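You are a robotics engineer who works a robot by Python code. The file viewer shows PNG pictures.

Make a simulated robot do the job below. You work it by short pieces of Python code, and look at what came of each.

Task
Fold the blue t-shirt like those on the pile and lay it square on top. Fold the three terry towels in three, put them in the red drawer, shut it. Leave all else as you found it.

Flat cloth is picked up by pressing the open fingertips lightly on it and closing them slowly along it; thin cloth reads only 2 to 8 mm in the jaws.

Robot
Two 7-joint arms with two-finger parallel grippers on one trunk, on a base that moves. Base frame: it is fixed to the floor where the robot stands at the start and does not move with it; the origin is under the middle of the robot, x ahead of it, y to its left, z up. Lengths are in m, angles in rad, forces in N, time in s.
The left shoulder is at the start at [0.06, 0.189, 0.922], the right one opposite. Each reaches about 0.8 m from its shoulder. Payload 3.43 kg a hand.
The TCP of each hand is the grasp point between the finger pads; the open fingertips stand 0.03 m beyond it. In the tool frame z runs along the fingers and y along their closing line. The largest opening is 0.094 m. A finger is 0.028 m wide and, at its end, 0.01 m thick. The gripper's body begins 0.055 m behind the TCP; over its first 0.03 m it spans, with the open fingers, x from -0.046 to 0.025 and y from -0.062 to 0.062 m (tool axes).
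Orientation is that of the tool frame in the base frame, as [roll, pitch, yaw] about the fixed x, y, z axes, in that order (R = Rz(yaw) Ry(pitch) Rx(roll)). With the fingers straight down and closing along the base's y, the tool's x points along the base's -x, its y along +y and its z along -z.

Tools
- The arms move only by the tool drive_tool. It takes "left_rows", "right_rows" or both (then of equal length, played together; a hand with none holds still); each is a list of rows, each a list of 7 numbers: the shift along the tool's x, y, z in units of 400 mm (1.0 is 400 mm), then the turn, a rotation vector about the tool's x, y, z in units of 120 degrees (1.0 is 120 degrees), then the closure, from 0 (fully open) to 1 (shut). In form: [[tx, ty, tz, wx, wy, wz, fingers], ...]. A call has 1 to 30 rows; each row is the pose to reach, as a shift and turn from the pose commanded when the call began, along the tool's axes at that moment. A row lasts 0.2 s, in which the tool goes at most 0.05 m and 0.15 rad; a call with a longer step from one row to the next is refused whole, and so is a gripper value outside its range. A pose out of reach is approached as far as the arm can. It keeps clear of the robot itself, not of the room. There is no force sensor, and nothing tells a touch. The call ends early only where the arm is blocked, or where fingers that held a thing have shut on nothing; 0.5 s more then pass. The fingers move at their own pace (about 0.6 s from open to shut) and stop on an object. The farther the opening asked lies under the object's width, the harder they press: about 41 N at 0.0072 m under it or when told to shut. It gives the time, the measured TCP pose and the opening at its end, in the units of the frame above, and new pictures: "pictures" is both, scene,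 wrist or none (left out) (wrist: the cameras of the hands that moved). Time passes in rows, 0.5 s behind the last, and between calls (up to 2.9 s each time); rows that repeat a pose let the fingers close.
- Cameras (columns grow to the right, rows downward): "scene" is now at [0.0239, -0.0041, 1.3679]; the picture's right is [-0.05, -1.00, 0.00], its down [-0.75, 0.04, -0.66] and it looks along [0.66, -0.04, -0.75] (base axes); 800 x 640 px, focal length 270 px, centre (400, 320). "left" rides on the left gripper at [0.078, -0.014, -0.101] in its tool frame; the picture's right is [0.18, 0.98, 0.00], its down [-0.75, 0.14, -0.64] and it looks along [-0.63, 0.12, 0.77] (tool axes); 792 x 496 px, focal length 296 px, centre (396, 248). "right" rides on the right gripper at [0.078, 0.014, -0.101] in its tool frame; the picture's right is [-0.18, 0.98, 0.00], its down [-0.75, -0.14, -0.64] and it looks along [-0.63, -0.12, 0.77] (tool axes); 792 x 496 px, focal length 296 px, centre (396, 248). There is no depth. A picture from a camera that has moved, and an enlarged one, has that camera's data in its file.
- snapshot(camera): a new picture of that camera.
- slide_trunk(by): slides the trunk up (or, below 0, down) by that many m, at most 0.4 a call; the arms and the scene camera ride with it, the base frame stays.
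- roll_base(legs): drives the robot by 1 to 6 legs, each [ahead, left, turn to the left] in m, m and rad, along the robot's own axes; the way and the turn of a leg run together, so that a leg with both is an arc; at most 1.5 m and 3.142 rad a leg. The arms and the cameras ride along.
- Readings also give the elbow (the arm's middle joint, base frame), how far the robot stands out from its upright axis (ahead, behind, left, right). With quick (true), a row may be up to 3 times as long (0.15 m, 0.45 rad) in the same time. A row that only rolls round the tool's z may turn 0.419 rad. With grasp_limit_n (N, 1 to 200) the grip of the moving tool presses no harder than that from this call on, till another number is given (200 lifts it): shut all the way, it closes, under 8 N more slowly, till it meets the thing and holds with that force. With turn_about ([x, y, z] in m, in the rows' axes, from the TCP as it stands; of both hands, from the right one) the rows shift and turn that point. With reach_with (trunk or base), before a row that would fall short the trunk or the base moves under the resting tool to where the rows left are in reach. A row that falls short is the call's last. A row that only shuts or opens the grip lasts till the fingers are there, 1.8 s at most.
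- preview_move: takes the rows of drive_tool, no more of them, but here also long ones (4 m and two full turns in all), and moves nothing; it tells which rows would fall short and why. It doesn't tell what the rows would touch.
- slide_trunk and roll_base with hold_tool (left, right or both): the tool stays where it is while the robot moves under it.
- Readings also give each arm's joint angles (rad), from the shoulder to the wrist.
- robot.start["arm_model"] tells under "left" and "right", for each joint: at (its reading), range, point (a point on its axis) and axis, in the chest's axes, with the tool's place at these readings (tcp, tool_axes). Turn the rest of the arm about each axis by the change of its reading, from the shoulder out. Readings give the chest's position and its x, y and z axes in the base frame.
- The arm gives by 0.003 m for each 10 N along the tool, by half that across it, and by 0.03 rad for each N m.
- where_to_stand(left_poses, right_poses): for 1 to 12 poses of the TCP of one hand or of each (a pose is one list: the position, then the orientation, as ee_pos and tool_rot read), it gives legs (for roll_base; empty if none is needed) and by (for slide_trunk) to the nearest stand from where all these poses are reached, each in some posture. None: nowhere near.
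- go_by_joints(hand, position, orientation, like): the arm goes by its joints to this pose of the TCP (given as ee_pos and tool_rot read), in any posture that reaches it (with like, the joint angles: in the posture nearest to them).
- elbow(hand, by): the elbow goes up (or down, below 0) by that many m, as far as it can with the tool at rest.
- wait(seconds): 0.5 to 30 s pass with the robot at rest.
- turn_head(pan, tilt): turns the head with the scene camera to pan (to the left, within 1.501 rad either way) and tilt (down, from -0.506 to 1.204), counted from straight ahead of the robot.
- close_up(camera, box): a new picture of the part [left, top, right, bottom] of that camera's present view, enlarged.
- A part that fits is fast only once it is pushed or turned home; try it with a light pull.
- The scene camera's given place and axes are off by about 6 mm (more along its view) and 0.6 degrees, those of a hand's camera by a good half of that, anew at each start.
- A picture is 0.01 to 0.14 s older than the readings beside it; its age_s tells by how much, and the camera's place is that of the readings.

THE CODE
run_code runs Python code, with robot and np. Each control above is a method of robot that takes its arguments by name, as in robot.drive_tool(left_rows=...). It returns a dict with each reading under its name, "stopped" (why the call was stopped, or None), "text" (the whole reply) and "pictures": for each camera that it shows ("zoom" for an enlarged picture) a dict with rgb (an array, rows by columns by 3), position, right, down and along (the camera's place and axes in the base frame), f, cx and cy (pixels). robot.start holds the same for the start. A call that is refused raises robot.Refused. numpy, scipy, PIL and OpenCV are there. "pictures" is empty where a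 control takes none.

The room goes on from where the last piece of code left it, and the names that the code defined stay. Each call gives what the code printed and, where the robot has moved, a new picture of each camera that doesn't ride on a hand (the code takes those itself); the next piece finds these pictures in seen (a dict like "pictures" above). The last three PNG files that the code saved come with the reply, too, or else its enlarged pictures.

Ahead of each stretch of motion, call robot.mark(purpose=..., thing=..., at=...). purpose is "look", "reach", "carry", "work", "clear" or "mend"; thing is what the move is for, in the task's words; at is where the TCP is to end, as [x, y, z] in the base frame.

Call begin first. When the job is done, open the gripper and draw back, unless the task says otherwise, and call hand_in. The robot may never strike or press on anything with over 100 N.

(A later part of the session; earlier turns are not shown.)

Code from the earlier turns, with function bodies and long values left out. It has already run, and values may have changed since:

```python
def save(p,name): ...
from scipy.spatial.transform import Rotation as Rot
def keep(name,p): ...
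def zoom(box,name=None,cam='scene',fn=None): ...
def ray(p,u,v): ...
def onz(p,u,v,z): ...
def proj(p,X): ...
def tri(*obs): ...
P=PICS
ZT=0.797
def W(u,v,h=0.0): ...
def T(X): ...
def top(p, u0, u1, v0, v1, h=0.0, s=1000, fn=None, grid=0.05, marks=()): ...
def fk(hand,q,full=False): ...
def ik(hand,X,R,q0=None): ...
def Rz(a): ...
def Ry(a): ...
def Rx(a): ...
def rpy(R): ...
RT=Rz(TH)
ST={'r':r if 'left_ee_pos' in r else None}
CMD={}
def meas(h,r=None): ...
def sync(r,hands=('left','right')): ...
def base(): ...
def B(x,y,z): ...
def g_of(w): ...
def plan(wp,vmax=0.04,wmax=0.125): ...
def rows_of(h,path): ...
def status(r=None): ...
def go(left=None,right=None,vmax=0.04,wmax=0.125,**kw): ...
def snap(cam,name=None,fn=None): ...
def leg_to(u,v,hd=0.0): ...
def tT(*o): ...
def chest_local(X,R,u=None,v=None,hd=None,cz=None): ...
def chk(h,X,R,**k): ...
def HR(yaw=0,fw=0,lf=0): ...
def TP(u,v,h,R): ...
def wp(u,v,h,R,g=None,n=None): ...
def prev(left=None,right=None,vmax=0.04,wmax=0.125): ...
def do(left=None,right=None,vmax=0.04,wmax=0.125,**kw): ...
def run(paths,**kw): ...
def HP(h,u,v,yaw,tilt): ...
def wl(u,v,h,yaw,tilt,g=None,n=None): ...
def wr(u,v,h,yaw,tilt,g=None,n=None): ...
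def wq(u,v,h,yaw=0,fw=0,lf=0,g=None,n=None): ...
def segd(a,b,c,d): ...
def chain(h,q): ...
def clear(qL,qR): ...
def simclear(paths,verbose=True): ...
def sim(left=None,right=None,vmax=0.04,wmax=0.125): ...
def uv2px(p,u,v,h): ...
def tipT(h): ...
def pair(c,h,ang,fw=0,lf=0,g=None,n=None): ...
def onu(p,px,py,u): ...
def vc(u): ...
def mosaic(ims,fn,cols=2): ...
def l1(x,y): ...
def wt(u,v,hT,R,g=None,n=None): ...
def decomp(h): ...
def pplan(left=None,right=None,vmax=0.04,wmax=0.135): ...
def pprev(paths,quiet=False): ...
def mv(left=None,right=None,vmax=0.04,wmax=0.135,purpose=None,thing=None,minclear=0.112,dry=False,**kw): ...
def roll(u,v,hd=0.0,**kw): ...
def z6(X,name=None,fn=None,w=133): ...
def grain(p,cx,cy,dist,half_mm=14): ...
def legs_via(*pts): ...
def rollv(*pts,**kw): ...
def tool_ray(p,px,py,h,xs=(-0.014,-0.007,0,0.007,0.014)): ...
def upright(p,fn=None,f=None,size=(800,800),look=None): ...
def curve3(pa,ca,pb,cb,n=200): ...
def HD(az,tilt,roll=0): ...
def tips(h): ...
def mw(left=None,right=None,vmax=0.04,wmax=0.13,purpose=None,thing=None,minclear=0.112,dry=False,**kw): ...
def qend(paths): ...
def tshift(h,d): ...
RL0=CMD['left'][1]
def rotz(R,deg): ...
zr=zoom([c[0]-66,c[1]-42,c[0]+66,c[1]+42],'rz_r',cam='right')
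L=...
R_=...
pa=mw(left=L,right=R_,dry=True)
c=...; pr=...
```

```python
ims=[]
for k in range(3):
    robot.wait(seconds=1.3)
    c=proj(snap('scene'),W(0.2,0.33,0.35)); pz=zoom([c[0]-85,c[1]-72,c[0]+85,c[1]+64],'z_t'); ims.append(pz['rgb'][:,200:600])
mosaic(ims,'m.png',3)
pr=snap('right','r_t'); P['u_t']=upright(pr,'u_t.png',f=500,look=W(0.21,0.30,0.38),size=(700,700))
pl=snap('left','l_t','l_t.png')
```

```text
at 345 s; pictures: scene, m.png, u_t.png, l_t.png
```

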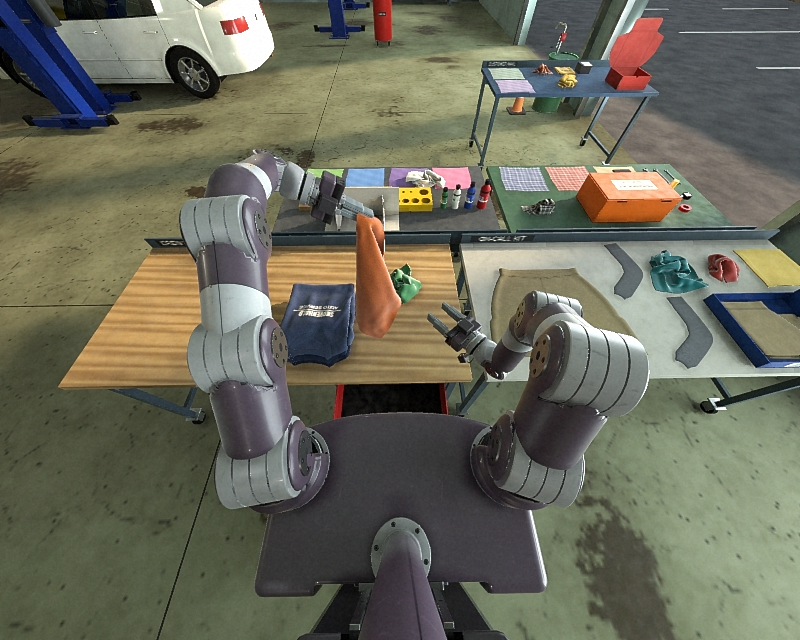

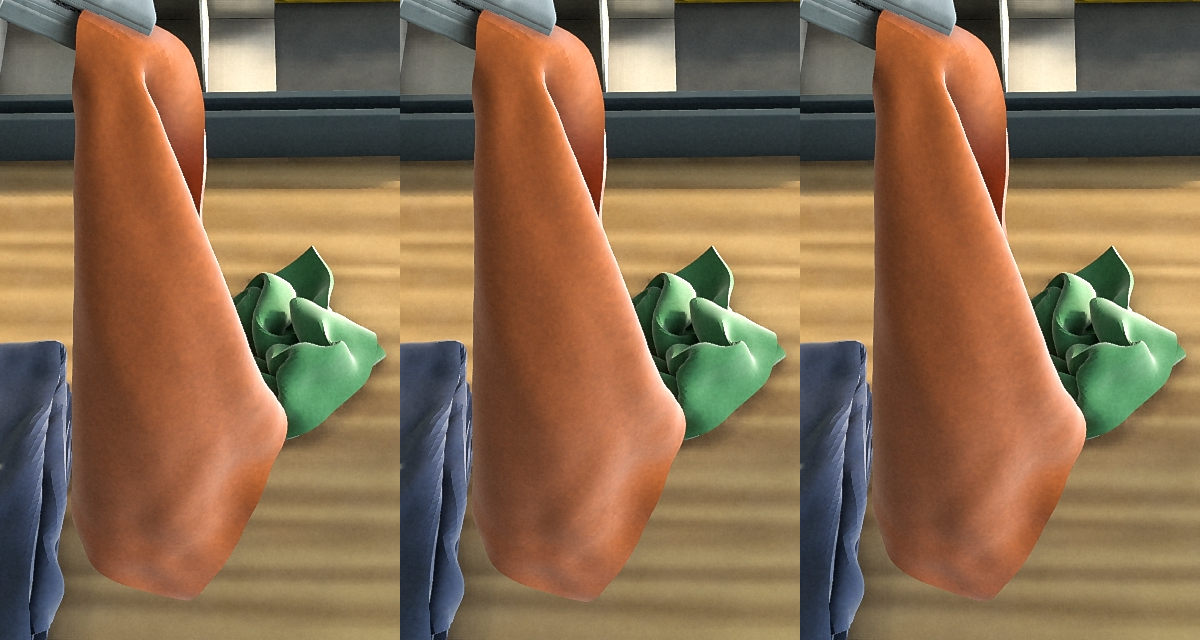

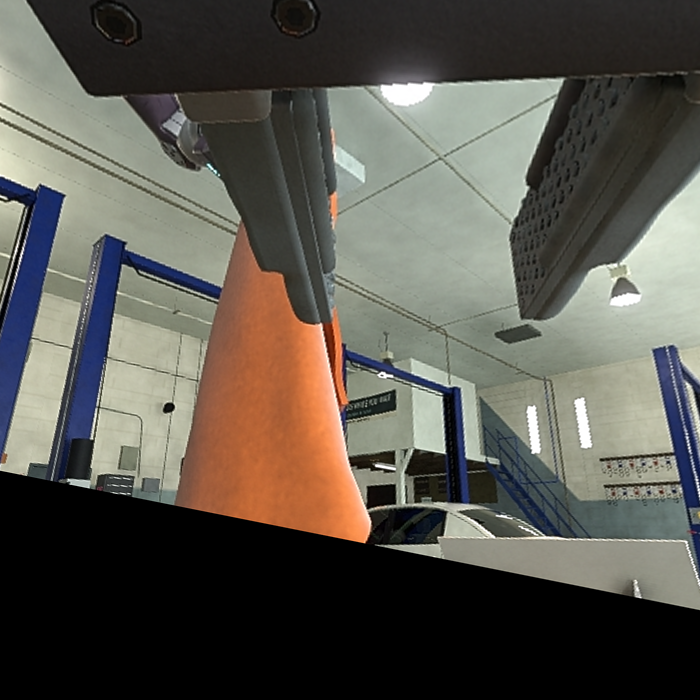

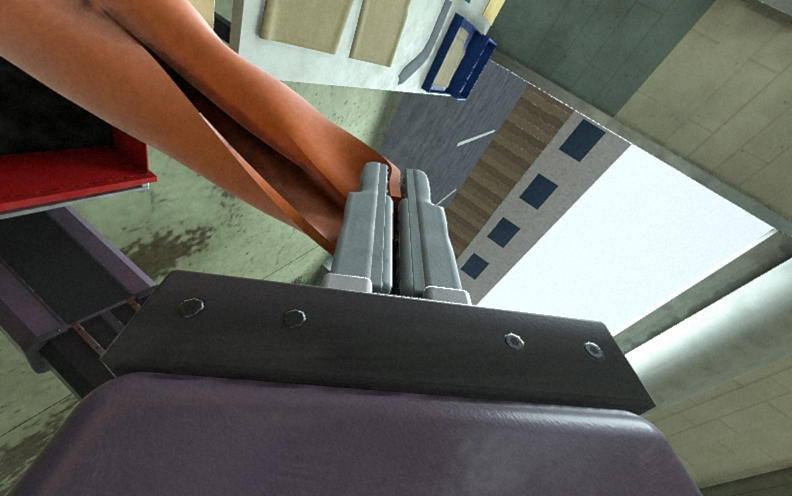

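```python
pr=snap('right','r_u'); o,d=ray(P['u_t'],340,380); X=o+d*0.33; c=proj(pr,X); print(c,T(X))
zr=zoom([c[0]-66,c[1]-42,c[0]+66,c[1]+42],'rz_u',cam='right'); P['u_u']=upright(zr,'u_u.png',f=1800,look=X,size=(700,600))
c=proj(snap('scene'),W(0.21,0.31,0.44)); pz=zoom([c[0]-50,c[1]-40,c[0]+50,c[1]+40],'z_u',fn='z_u.png')
```

```text
[435.4724 122.8244] [0.2155 0.314  0.3638]
at 345 s; pictures: u_u.png, z_u.png
```

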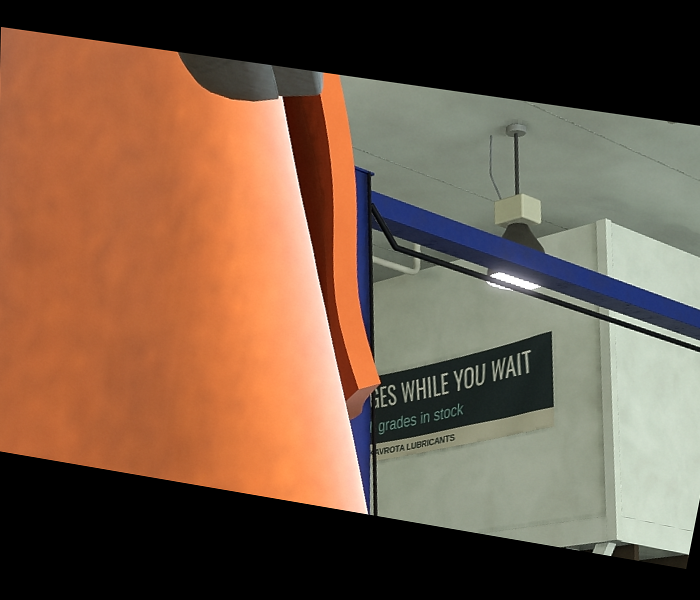

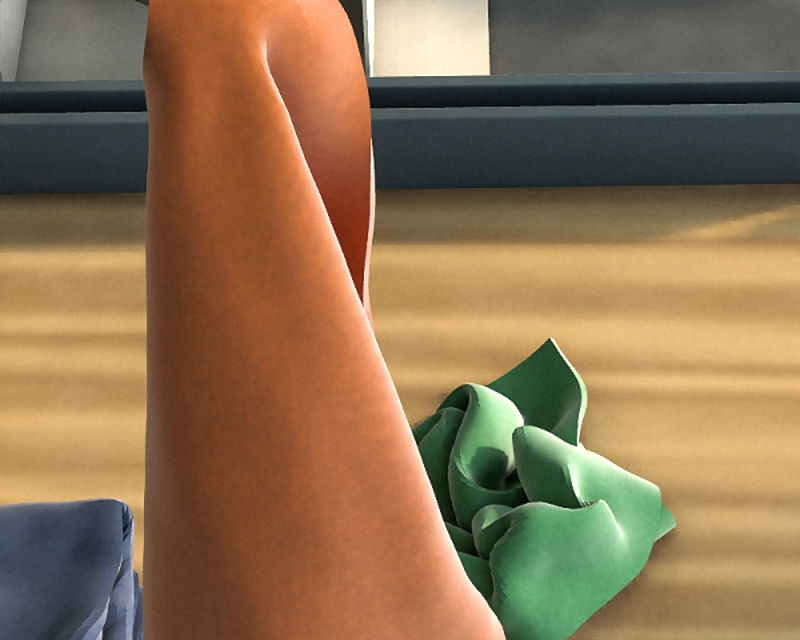

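```python
c=curve3(P['u_u'],[(335,100),(344,200),(345,290),(370,385)],P['z_u'],[(371,140),(373,230),(365,300),(372,330),(380,380)])
for t in (0.30,0.32,0.34,0.36,0.38):
    o,d=ray(P['u_u'],370,385); d=d/np.linalg.norm(d); X=o+d*t; print(t,T(X),proj(P['z_u'],X))
print(T(o),RT.T@d)
for px in [(365,300),(420,440),(490,620)]:
    print(px,[np.round(onu(P['z_u'],*px,u),3) for u in (0.12,0.16,0.2)])
```

```text
(335, 100) [378. 369.] [0.219 0.321 0.406] 0.0
(344, 200) [380. 380.] [0.227 0.323 0.39 ] 0.0051
(345, 290) [380. 380.] [0.236 0.327 0.376] 0.0131
(370, 385) [380. 380.] [0.248 0.329 0.36 ] 0.0176
0.3 [0.1996 0.2942 0.3418] [452.4247 515.7718]
0.32 [0.2138 0.3075 0.3465] [419.2305 481.8078]
0.34 [0.228  0.3208 0.3511] [386.3043 448.1181]
0.36 [0.2422 0.3341 0.3558] [353.6429 414.6993]
0.38 [0.2563 0.3474 0.3604] [321.2432 381.5482]
[-0.013   0.0944  0.2719] [0.7087 0.6659 0.233 ]
(365, 300) [array([0.12 , 0.318, 0.541]), array([0.16 , 0.321, 0.501]), array([0.2  , 0.323, 0.462])]
(420, 440) [array([0.12 , 0.303, 0.477]), array([0.16 , 0.305, 0.432]), array([0.2  , 0.306, 0.387])]
(490, 620) [array([0.12 , 0.28 , 0.377]), array([0.16 , 0.28 , 0.324]), array([0.2  , 0.279, 0.271])]
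at 345 s; pictures: none, as the robot has not moved
```

```python
Rg=HD(70,92,0); dz=RT.T@Rg[:,2]; E=np.array([0.222,0.315,0.349])
r=mw(right=[(E+[0,0,0.012]-0.075*dz,Rg,0.036)],purpose='reach',thing='orange terry towel')
pr=snap('right','r_v'); P['u_v']=upright(pr,'u_v.png',f=500,look=W(*E),size=(700,700))
zr=zoom([290,40,510,220],'rz_v',cam='right',fn='rz_v.png')
c=proj(snap('scene'),W(0.21,0.29,0.38)); pz=zoom([c[0]-50,c[1]-40,c[0]+50,c[1]+40],'z_v',fn='z_v.png')
```

```text
rows 5 clearance 0.29
left T [0.2089 0.364  0.6052] err [-1.4 -1.7  0.2] rot err 0.007 w 0.0072 q [0.147, 0.808, 0.056, 1.056, -2.105, -1.496, -0.12]
right T [0.1847 0.2165 0.3579] err [-1.4  0.4  0.6] rot err 0.006 w 0.0361 q [0.148, 1.077, 0.887, 0.637, -1.4, -1.513, 0.529]
t 346.9 base T [-0.3787  0.2835] hd -0.018 chest z 1.3809 stop None
at 348 s; pictures: scene, u_v.png, rz_v.png, z_v.png
```

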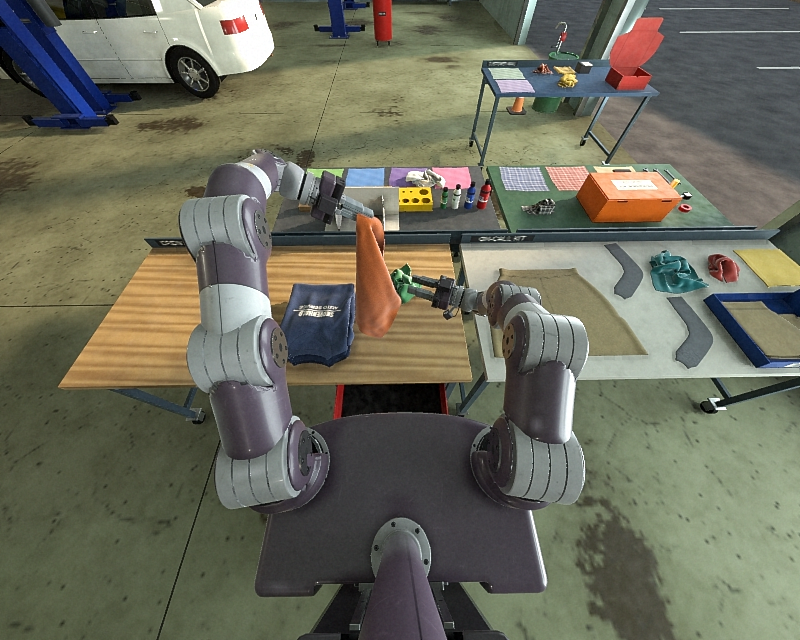

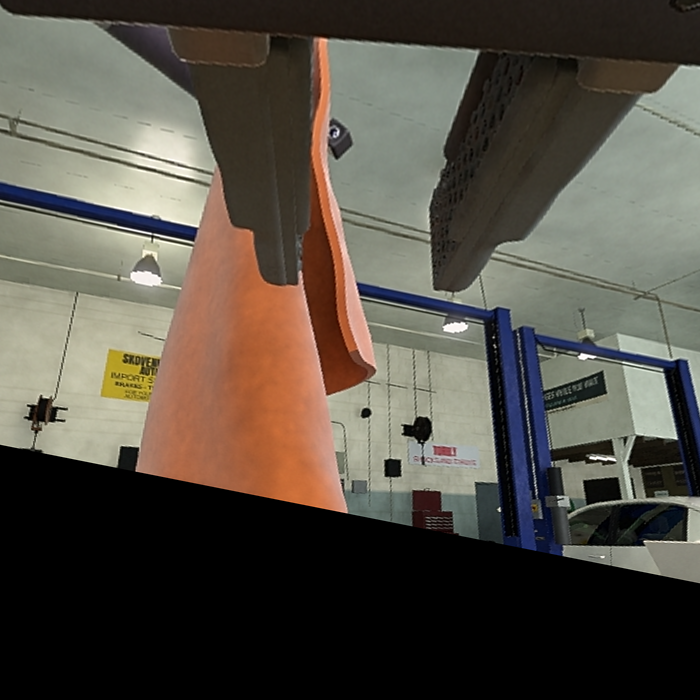

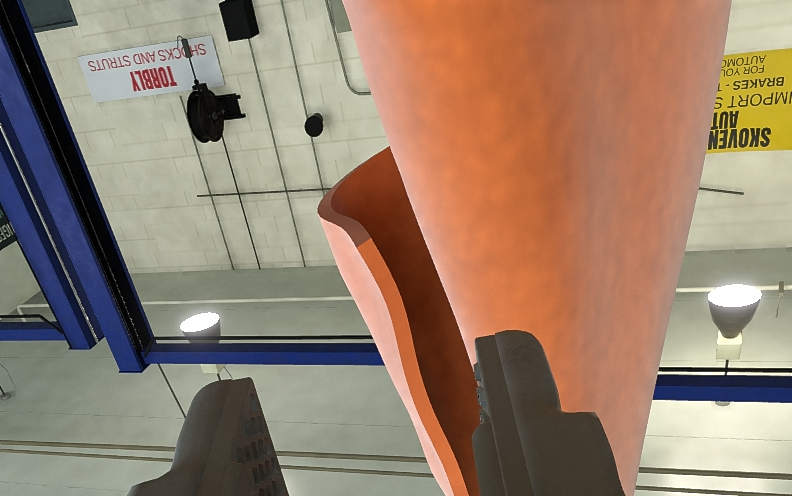

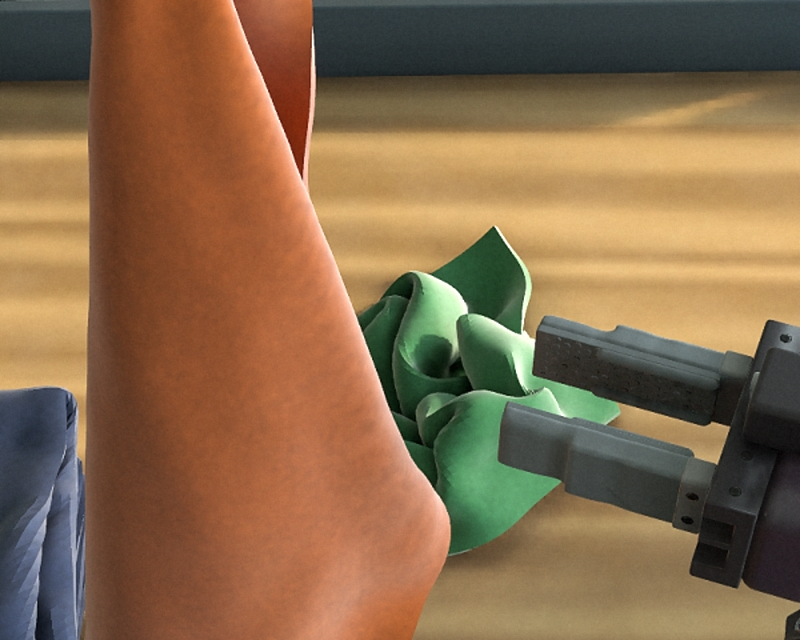

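```python
Xt,Rt=meas('right',ST['r'])
X,e=tri((P['u_u'],370,385),(P['rz_v'],365,243)); print(T(X),e,Rt.T@(X-Xt))
c=curve3(P['rz_v'],[(398,310),(412,390),(455,480)],P['u_u'],[(370,385),(345,290),(344,200),(335,100),(325,30)])
for a in c: print(np.round(Rt.T@(W(*a)-Xt),4))
tool_ray(P['rz_v'],252,378,'right',(0.014,)); tool_ray(P['rz_v'],476,338,'right',(0.014,))
tool_ray(P['rz_v'],322,213,'right',(0.01,0.015,0.02)); tool_ray(P['rz_v'],450,290,'right',(-0.01,0,0.01))
```

```text
[0.2249 0.3179 0.35  ] [0.0001, 0.0001] [ 0.0116 -0.0037  0.1087]
(398, 310) [345. 285.] [0.22  0.32  0.369] 0.0
(412, 390) [340. 161.] [0.221 0.322 0.395] 0.0001
(455, 480) [325.  30.] [0.208 0.312 0.416] 0.0036
[-0.0072  0.0014  0.1095]
[-0.0329  0.0011  0.1132]
[-0.0548  0.0103  0.0995]
[ 0.014  -0.023   0.0373]
[0.014  0.0188 0.0379]
[ 0.01   -0.0178  0.148 ]
[ 0.015  -0.0154  0.1296]
[ 0.02   -0.013   0.1112]
[-0.01    0.0158  0.124 ]
[0.     0.0157 0.0983]
[0.01   0.0155 0.0726]
at 348 s; pictures: none, as the robot has not moved
```

```python
r=mw(right=[(tshift('right',[-0.001,-0.004,0.097]),None,0.029,4),(None,None,0,3)],purpose='reach',thing='orange terry towel')
zr=zoom([290,80,510,260],'rz_w',cam='right',fn='rz_w.png')
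c=proj(snap('scene'),W(0.21,0.29,0.38)); pz=zoom([c[0]-50,c[1]-40,c[0]+50,c[1]+40],'z_w',fn='z_w.png')
print(np.linalg.norm(tips('left')-tips('right')))
```

```text
rows 7 clearance 0.254
left T [0.2083 0.3644 0.6054] err [-1.9 -1.2  0.4] rot err 0.006 w 0.0072 q [0.147, 0.81, 0.056, 1.054, -2.105, -1.497, -0.12]
right T [0.2211 0.3063 0.3625] err [-1.8  0.6  0.8] rot err 0.001 w 0.003 q [-0.054, 1.19, 0.752, 0.559, -1.236, -1.374, 0.599]
t 354.8 base T [-0.3787  0.2835] hd -0.018 chest z 1.381 stop None
0.22849298432107146
at 355 s; pictures: scene, rz_w.png, z_w.png
```

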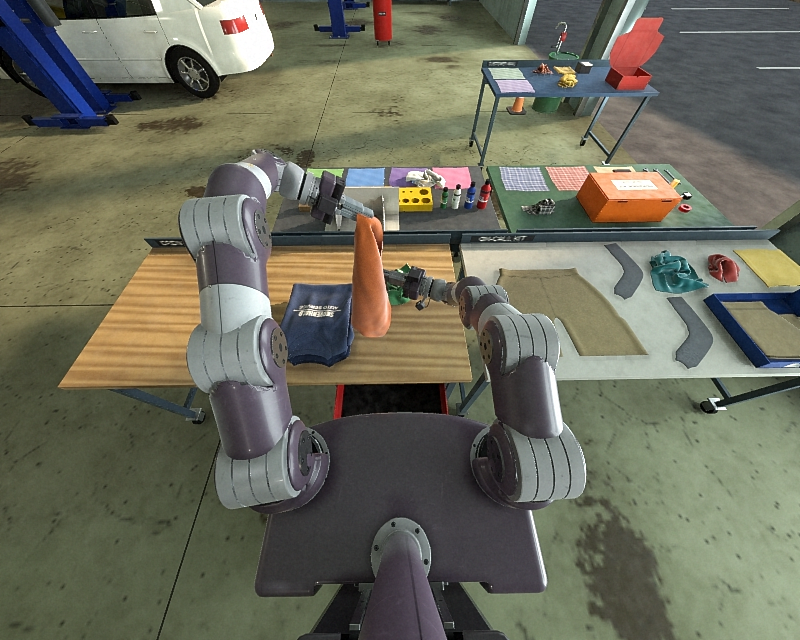

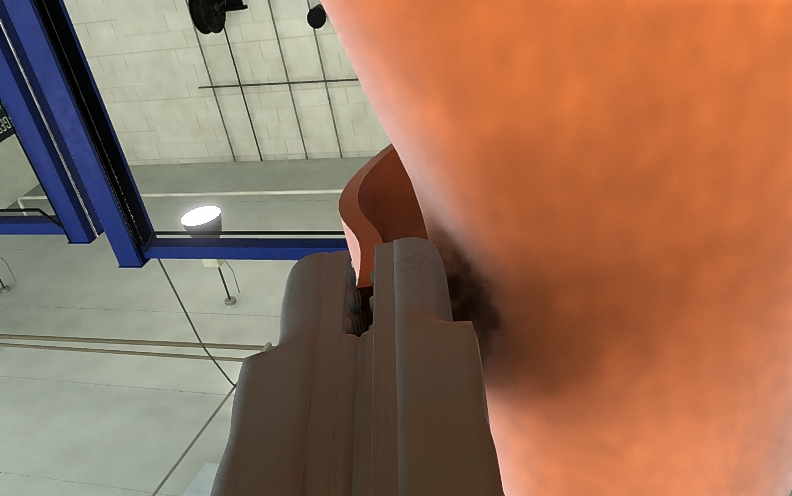

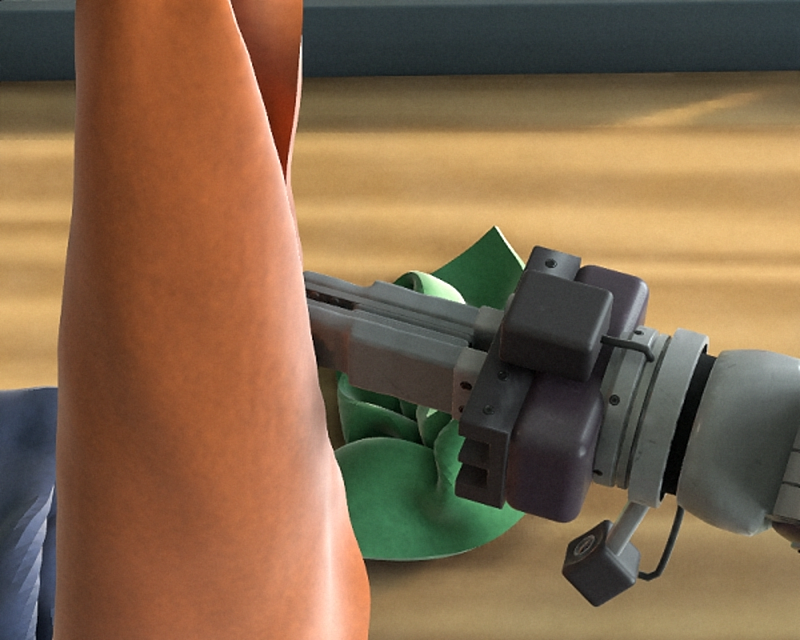

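```python
print(tips('left'),tips('right'))
print(Rot.from_matrix(HD(-90,60,-76)@CMD['left'][1].T).magnitude())
L=[((0.21,0.33,0.565),HD(-85,60,-105),0),((0.20,0.315,0.535),HD(-80,60,-140),0),((0.19,0.30,0.50),HD(-72,60,-172),0)]
R_=[((0.23,0.235,0.375),HD(58,72,18),0),((0.215,0.14,0.425),HD(35,58,50),0),((0.20,0.085,0.50),HD(3,56,87),0)]
pa=mw(left=L,right=R_,dry=True); qend(pa)
print(np.round([np.linalg.norm((a[0]+0.03*a[1][:,2])-(b[0]+0.03*b[1][:,2])) for a,b in zip(pa['left'],pa['right'])],3))
simclear(pa)
```

```text
[0.21 0.34 0.59] [0.2333 0.3343 0.3628]
0.0040533678513003345
rows 14 clearance 0.24
left [ 0.07  0.48  0.52  1.34 -1.81 -1.04 -2.07]
right [ 0.04 -0.3   1.33  1.28 -0.57 -0.17 -1.02]
[0.223 0.219 0.215 0.213 0.211 0.21  0.209 0.208 0.207 0.207 0.208 0.209 0.212 0.215]
arm clearance [0.248, 0.246, 0.245, 0.244, 0.243, 0.243, 0.243, 0.242, 0.241, 0.24, 0.24, 0.24, 0.24, 0.241] ('hand', 'hand')
at 355 s; pictures: scene
```

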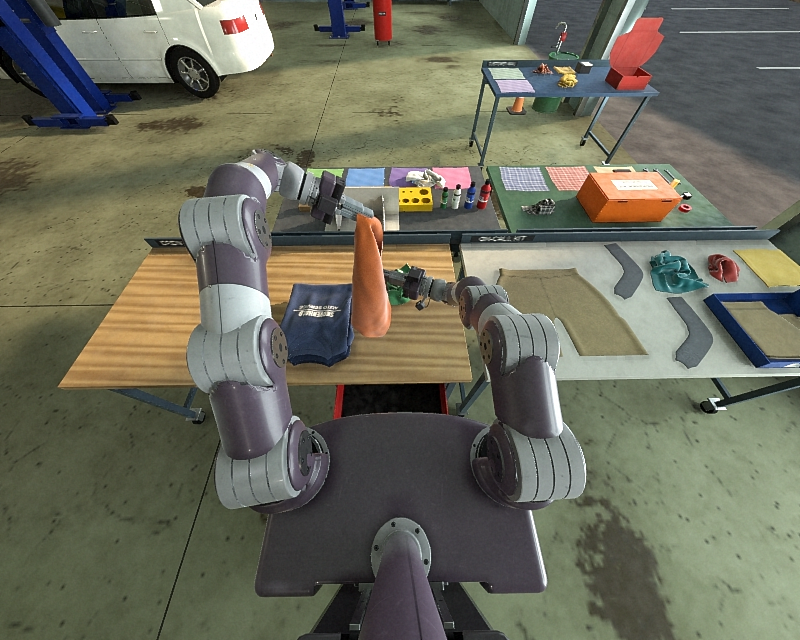

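```python
L=[((0.21,0.33,0.565),HD(-85,60,-105),0),((0.205,0.315,0.535),HD(-80,60,-140),0),((0.20,0.305,0.50),HD(-72,60,-172),0)]
R_=[((0.23,0.235,0.375),HD(58,72,18),0),((0.22,0.14,0.425),HD(33,62,52),0),((0.215,0.085,0.497),HD(0,60,90),0)]
r=mw(left=L,right=R_,purpose='work',thing='orange terry towel')
c=proj(snap('scene','s_x'),W(0.2,0.2,0.3)); pz=zoom([c[0]-95,c[1]-82,c[0]+95,c[1]+70],'z_x',fn='z_x.png')
pl=snap('left','l_x','l_x.png'); pr=snap('right','r_x','r_x.png')
```

```text
rows 14 clearance 0.241
left T [0.1897 0.3282 0.515 ] err [-2.6 -0.9  0. ] rot err 0.006 w 0.0068 q [0.068, 0.576, 0.333, 1.443, -1.799, -1.026, -2.08]
right T [0.1877 0.0853 0.5127] err [-1.2  0.6  0.7] rot err 0.006 w 0.003 q [0.016, -0.316, 1.428, 1.194, -0.14, -0.209, -1.452]
t 358.2 base T [-0.3787  0.2835] hd -0.018 chest z 1.3794 stop None
at 360 s; pictures: scene, z_x.png, l_x.png, r_x.png
```

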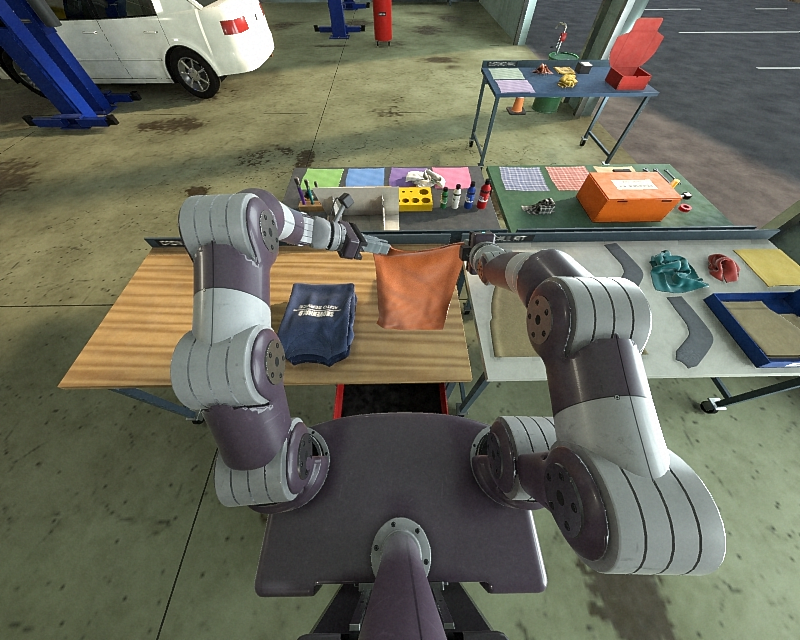

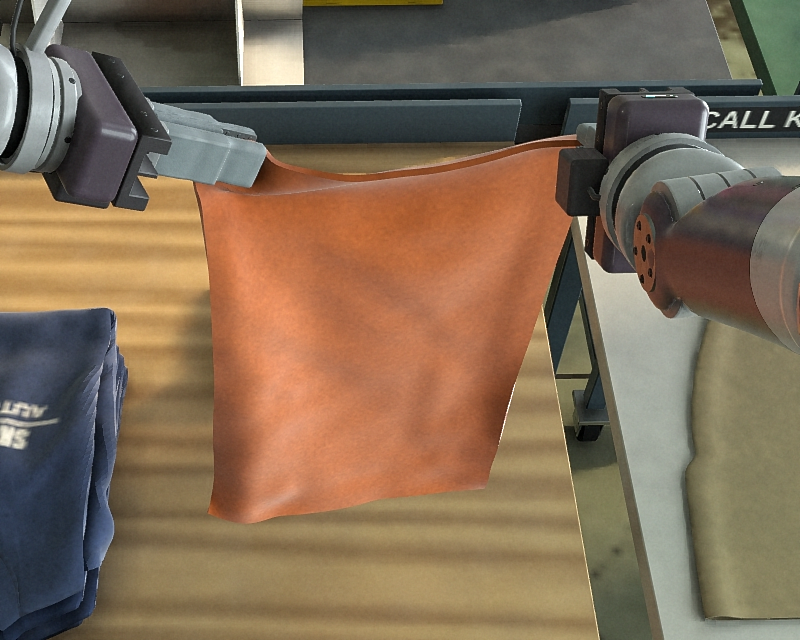

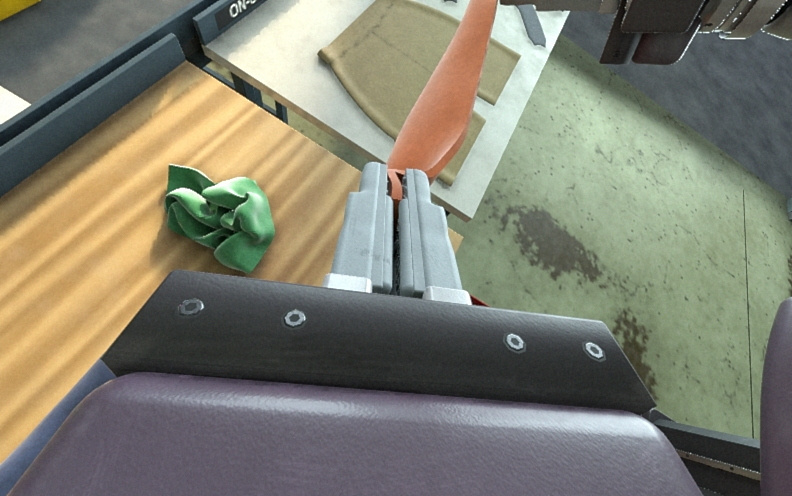

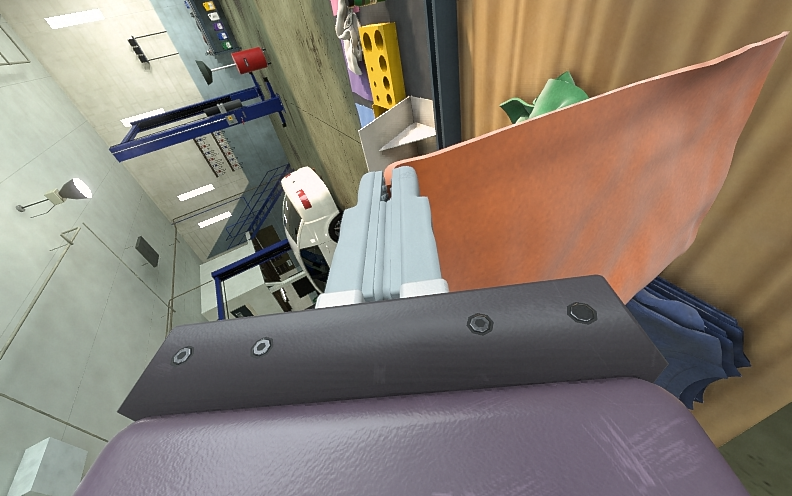

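```python
c=proj(snap('scene'),W(0.2,0.2,0.3)); pz=zoom([c[0]-95,c[1]-82,c[0]+95,c[1]+70],'z_y',fn='z_y.png'); pr=snap('right','r_y','r_y.png')
print(tT((P['z_x'],486,488),(P['r_x'],788,34)))
print(tT((P['z_x'],208,514),(P['r_x'],690,250)))
print(onu(P['z_x'],208,514,0.2),onu(P['z_x'],195,182,0.19),onu(P['z_x'],580,140,0.21),onu(P['z_x'],350,178,0.2))
```

```text
(array([0.2129, 0.1001, 0.0598]), [0.0002, 0.0002])
(array([0.1971, 0.3748, 0.0447]), [0.0, 0.0])
[0.2    0.3752 0.0396] [0.19   0.3502 0.4902] [0.21   0.098  0.5038] [0.2    0.2483 0.4825]
at 363 s; pictures: z_y.png, r_y.png
```

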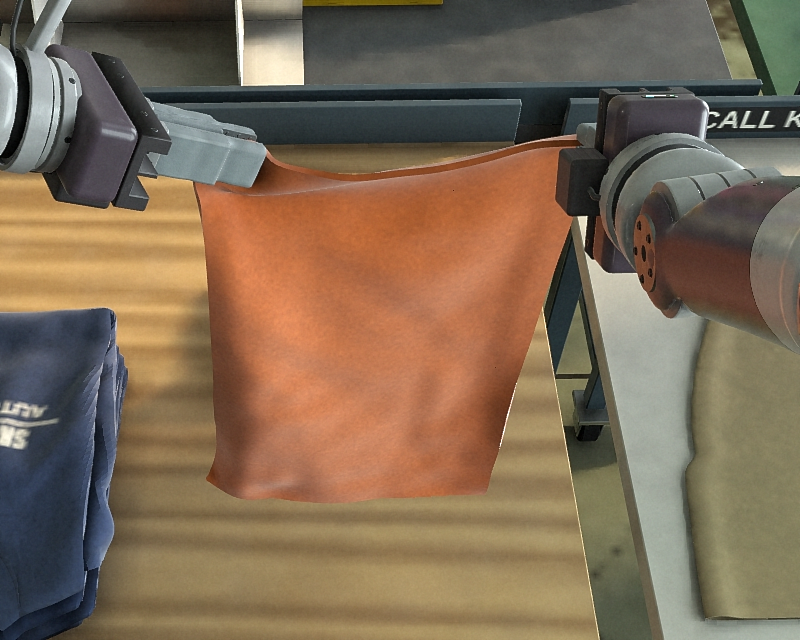

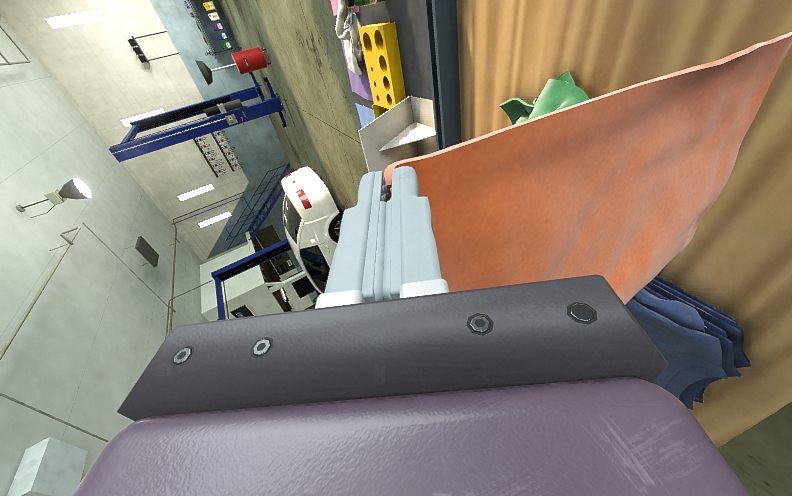

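```python
def layplan(ue=-0.012,vl=0.292,vr=0.052):
    L=[((0.10,0.298,0.495),HD(-76,58,-176),0,5),((ue-0.006,vl,0.475),HD(-80,55,-180),0,5),((ue-0.006,vl,0.425),HD(-80,55,-180),0,3)]
    R_=[((0.11,0.068,0.49),HD(-2,48,92),0,5),((ue,vr,0.465),HD(-4,32,94),0,5),((ue,vr,0.415),HD(-4,32,94),0,3)]
    return L,R_
L,R_=layplan(); pa=mw(left=L,right=R_,dry=True); qend(pa)
print(ST['r']['right_elbow'] if 'right_elbow' in ST['r'] else [k for k in ST['r']])
```

```text
rows 13 clearance 0.247
left [ 0.06  0.15  0.73  2.02 -1.61 -0.95 -2.85]
right [ 0.16 -0.28  0.8   2.27 -0.26 -0.21 -1.47]
[0.3169, -0.1291, 1.57]
at 363 s; pictures: scene
```

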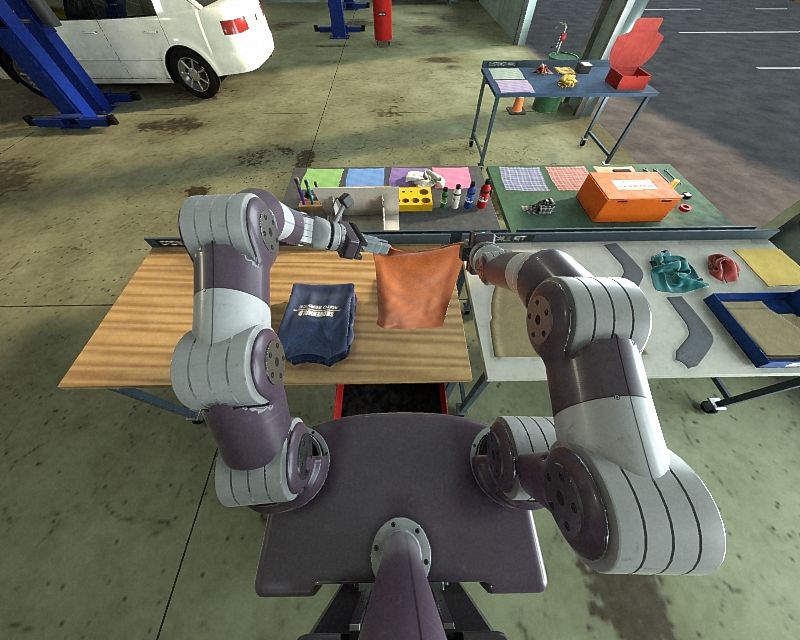

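```python
L=[((0.11,0.298,0.53),HD(-74,58,-170),0,5),((0.012,0.292,0.565),HD(-76,56,-168),0,5)]
R_=[((0.12,0.068,0.525),HD(-2,52,92),0,5),((0.016,0.052,0.555),HD(-5,42,95),0,5)]
pa=mw(left=L,right=R_,dry=True); qend(pa)
def iktest(h,pts,dz=0,du=0):
    q=np.array(ST['r'][h+'_joint angles'])
    for p,R in pts:
        X=W(p[0]-du,p[1],p[2]-dz)-0.03*R[:,2]; q,e,er=ik(h,*chest_local(X,R),q); print(h,p,np.round(q,2),round(e,4),round(er,3))
iktest('left',[((0.012,0.292,0.46),HD(-76,56,-168)),((0.15,0.292,0.32),HD(-62,56,-175)),((0.29,0.292,0.17),HD(-50,58,-190)),((0.203,0.292,0.035),HD(-55,50,-225))],dz=-0.105)
iktest('right',[((0.016,0.052,0.45),HD(-5,42,95)),((0.15,0.052,0.32),HD(-4,45,94)),((0.29,0.052,0.17),HD(-4,50,94)),((0.203,0.052,0.025),HD(-4,55,94))],dz=-0.105)
```

```text
10 rows; right hand would fall short: row 10 (row 10: joint 4 at its end (1 is at the shoulder); short by 0.017 m and 0.035 rad; another posture of the arm reaches the last pose; with reach_with the robot looks for a place from which the rows are in reach)
rows 10 clearance 0.247
left [ 0.05 -0.07  0.44  2.06 -1.86 -1.01 -2.07]
right [ 0.13 -0.3   0.19  2.47  0.64  0.07 -2.34]
left (0.012, 0.292, 0.46) [ 0.05 -0.03  0.37  2.1  -1.85 -1.   -2.08] 0.0 0.0
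left (0.15, 0.292, 0.32) [-0.    0.46  0.54  1.68 -1.42 -0.82 -2.49] 0.0 0.0
left (0.29, 0.292, 0.17) [-0.04  1.18  0.39  1.01 -1.25 -0.71 -2.68] 0.0 0.0
left (0.203, 0.292, 0.035) [-0.06  1.27  1.17  0.04 -1.6  -0.64 -2.99] 0.0007 0.01
right (0.016, 0.052, 0.45) [ 0.13 -0.3   0.19  2.47  0.64  0.07 -2.35] 0.0 0.0
right (0.15, 0.052, 0.32) [ 0.08  0.33  0.38  2.07 -0.05 -0.42 -1.62] 0.0 0.0
right (0.29, 0.052, 0.17) [ 0.05  1.06  0.29  1.41  0.01 -0.49 -1.64] 0.0 0.0
right (0.203, 0.052, 0.025) [ 0.07  1.39  0.45  1.3  -0.01 -0.96 -1.64] 0.0 0.0
at 363 s; pictures: scene
```

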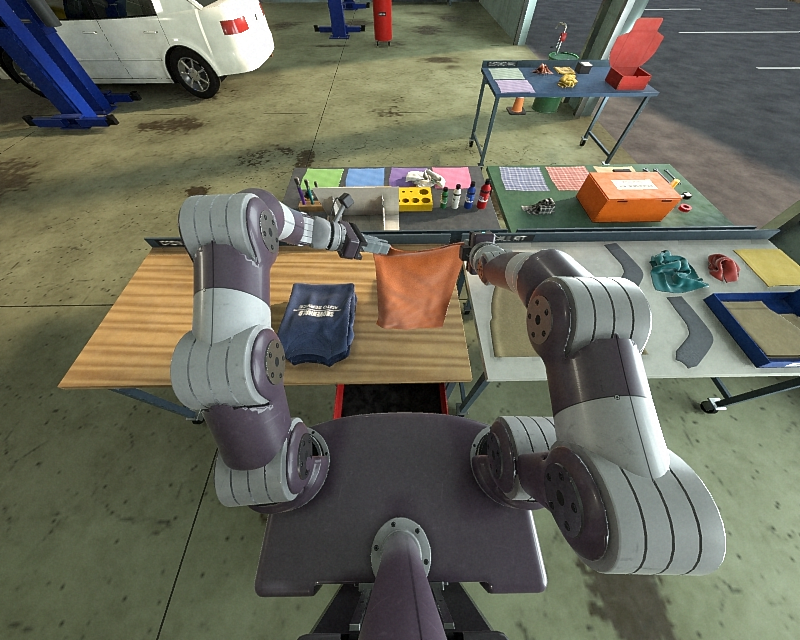

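```python
L=[((0.165,0.303,0.497),HD(-73,58,-172),0,3),((0.045,0.298,0.483),HD(-76,56,-172),0,5),((0.012,0.297,0.475),HD(-76,56,-172),0,3)]
R_=[((0.178,0.077,0.491),HD(-1,55,91),0,3),((0.052,0.060,0.471),HD(-4,37,94),0,5),((0.016,0.057,0.462),HD(-5,32,95),0,3)]
r=mw(left=L,right=R_,purpose='carry',thing='orange terry towel')
c=proj(snap('scene','s_a'),W(0.02,0.2,0.25)); pz=zoom([c[0]-100,c[1]-80,c[0]+100,c[1]+80],'z_a',fn='z_a.png')
pr=snap('right','r_a','r_a.png')
```

```text
rows 11 clearance 0.246
left T [0.0039 0.3189 0.4917] err [-2.5 -1.7 -0.1] rot err 0.003 w 0.0068 q [0.052, 0.093, 0.6, 2.056, -1.634, -0.946, -2.529]
right T [-0.0016  0.0579  0.4874] err [-1.8 -0.  -0. ] rot err 0.005 w 0.003 q [0.12, -0.204, 0.531, 2.304, -0.539, -0.058, -1.157]
t 365.6 base T [-0.3787  0.2835] hd -0.018 chest z 1.3827 stop None
at 367 s; pictures: scene, z_a.png, r_a.png
```

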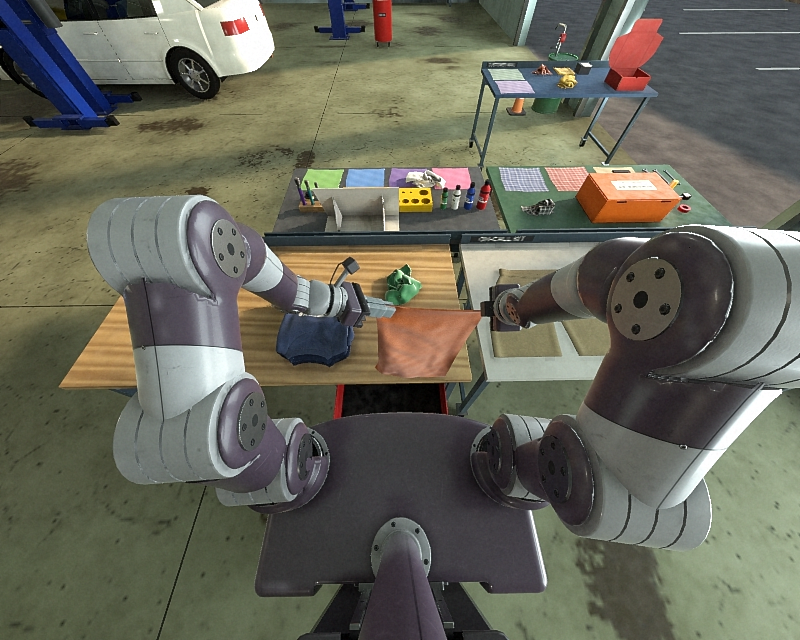

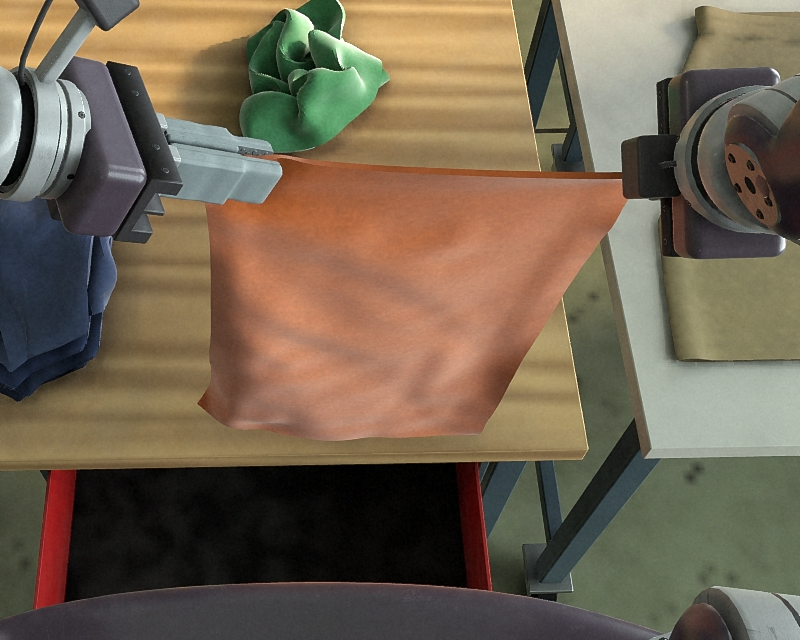

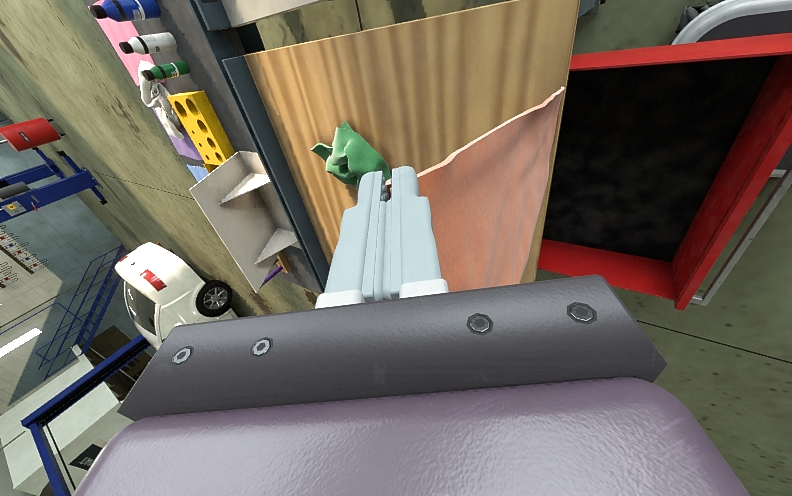

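```python
print(tT((P['z_a'],482,433),(P['r_a'],565,88)))
c=proj(snap('scene','s_b'),W(0.02,0.2,0.25)); pz=zoom([c[0]-100,c[1]-80,c[0]+100,c[1]+80],'z_b',fn='z_b.png')
for px in [(198,404),(232,428),(335,440),(482,433)]: print(px,T(onz(P['z_a'],*px,ZT+0.02)))
print(onu(P['z_a'],207,205,0.005),onu(P['z_a'],627,200,0.016))
```

```text
(array([0.0027, 0.1041, 0.0395]), [0.0043, 0.0043])
(198, 404) [0.0489 0.3798 0.02  ]
(232, 428) [0.0234 0.3458 0.02  ]
(335, 440) [0.0094 0.2458 0.02  ]
(482, 433) [0.014  0.1026 0.02  ]
[0.005  0.3385 0.4483] [0.016  0.0658 0.43  ]
at 368 s; pictures: z_b.png
```

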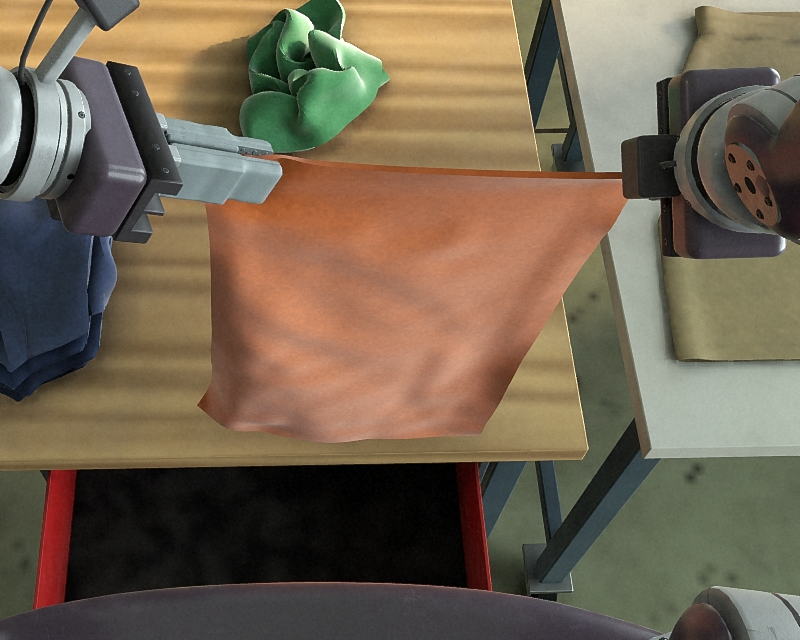

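```python
L=[((-0.008,0.283,0.455),HD(-76,56,-172),0,3),((-0.004,0.283,0.432),HD(-76,56,-172),0,2),((0.055,0.286,0.415),HD(-72,56,-172),0,3),((0.13,0.292,0.36),HD(-66,56,-174),0),((0.20,0.298,0.31),HD(-60,56,-176),0),((0.255,0.301,0.275),HD(-55,56,-178),0)]
R_=[((-0.002,0.045,0.452),HD(-6,30,96),0,3),((0.0,0.045,0.430),HD(-6,30,96),0,2),((0.059,0.048,0.413),HD(-6,36,96),0,3),((0.134,0.054,0.358),HD(-5,42,95),0),((0.204,0.060,0.308),HD(-4,46,94),0),((0.259,0.063,0.273),HD(-3,50,93),0)]
r=mw(left=L,right=R_,purpose='work',thing='orange terry towel')
c=proj(snap('scene','s_c'),W(0.15,0.2,0.1)); pz=zoom([c[0]-80,c[1]-64,c[0]+80,c[1]+64],'z_c',fn='z_c.png')
pr=snap('right','r_c','r_c.png')
```

```text
rows 16 clearance 0.257
left T [0.2374 0.3199 0.2919] err [-3.6 -0.6  0.1] rot err 0.004 w 0.0068 q [-0.014, 1.047, 0.51, 1.096, -1.312, -0.757, -2.527]
right T [0.234  0.0644 0.2929] err [-1.9  0.6  0.6] rot err 0.005 w 0.003 q [0.042, 0.778, 0.757, 1.246, -0.016, -0.515, -1.611]
t 372.2 base T [-0.3787  0.2835] hd -0.018 chest z 1.3806 stop None
at 373 s; pictures: scene, z_c.png, r_c.png
```

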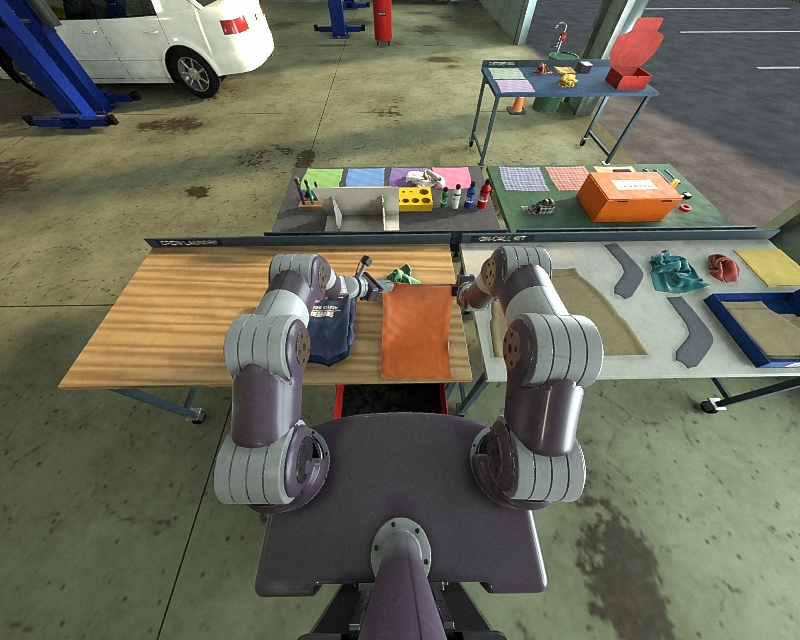

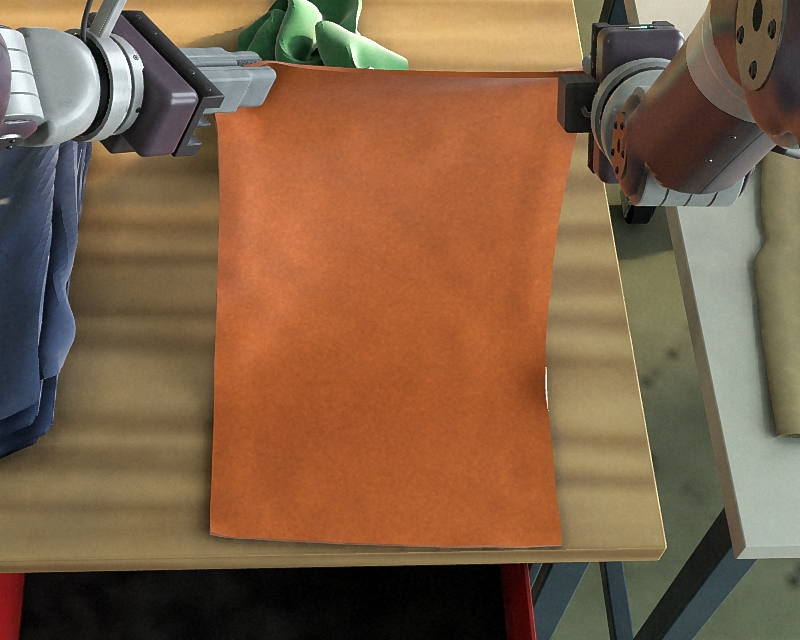

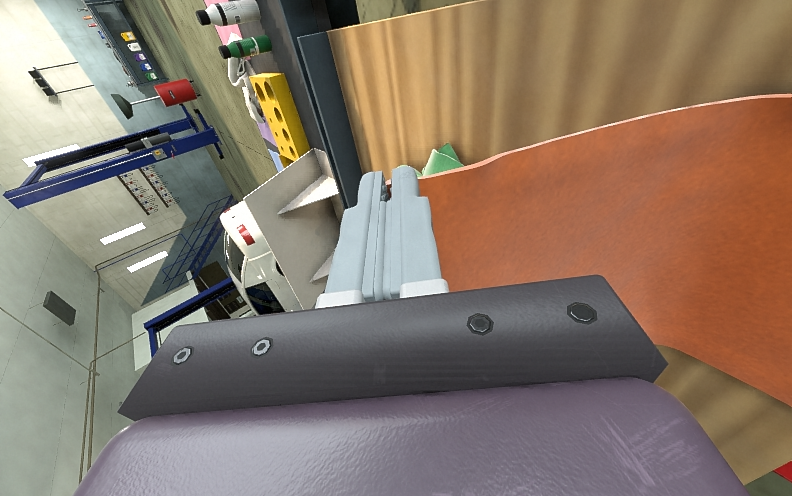

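```python
for px in [(210,535),(562,546),(385,543),(213,450),(551,450),(215,380),(546,380)]: print(px,np.round(T(onz(P['z_c'],*px,ZT+0.004)),4))
print('edge',T(onz(P['z_c'],385,555,ZT)),T(onz(P['z_c'],665,548,ZT)))
print(onu(P['z_c'],216,115,0.24),onu(P['z_c'],578,135,0.255))
print(curve3(P['r_c'],[(790,96),(700,108),(600,127),(500,157),(430,176)],P['z_c'],[(562,546),(551,450),(546,380),(552,280),(565,190),(578,135)]))
```

```text
(210, 535) [0.018  0.3542 0.004 ]
(562, 546) [0.0042 0.0788 0.004 ]
(385, 543) [0.009  0.2171 0.004 ]
(213, 450) [0.0903 0.3532 0.004 ]
(551, 450) [0.0854 0.0781 0.004 ]
(215, 380) [0.1539 0.3527 0.004 ]
(546, 380) [0.149  0.0749 0.004 ]
edge [0.0007 0.2173 0.    ] [ 0.0026 -0.0025  0.    ]
[0.24   0.3396 0.2525] [0.255  0.0687 0.2029]
(790, 96) [547. 370.] [0.154 0.075 0.012] 0.0
(700, 108) [550. 307.] [0.191 0.074 0.053] 0.0004
(600, 127) [559. 229.] [0.229 0.072 0.113] 0.0001
(500, 157) [576. 145.] [0.254 0.069 0.191] 0.0
(430, 176) [578. 135.] [0.255 0.068 0.229] 0.0334
[[0.1545 0.075  0.0119]
 [0.191  0.0738 0.0525]
 [0.2291 0.0716 0.1131]
 [0.2545 0.0685 0.1908]
 [0.2553 0.0685 0.2291]]
at 373 s; pictures: none, as the robot has not moved
```

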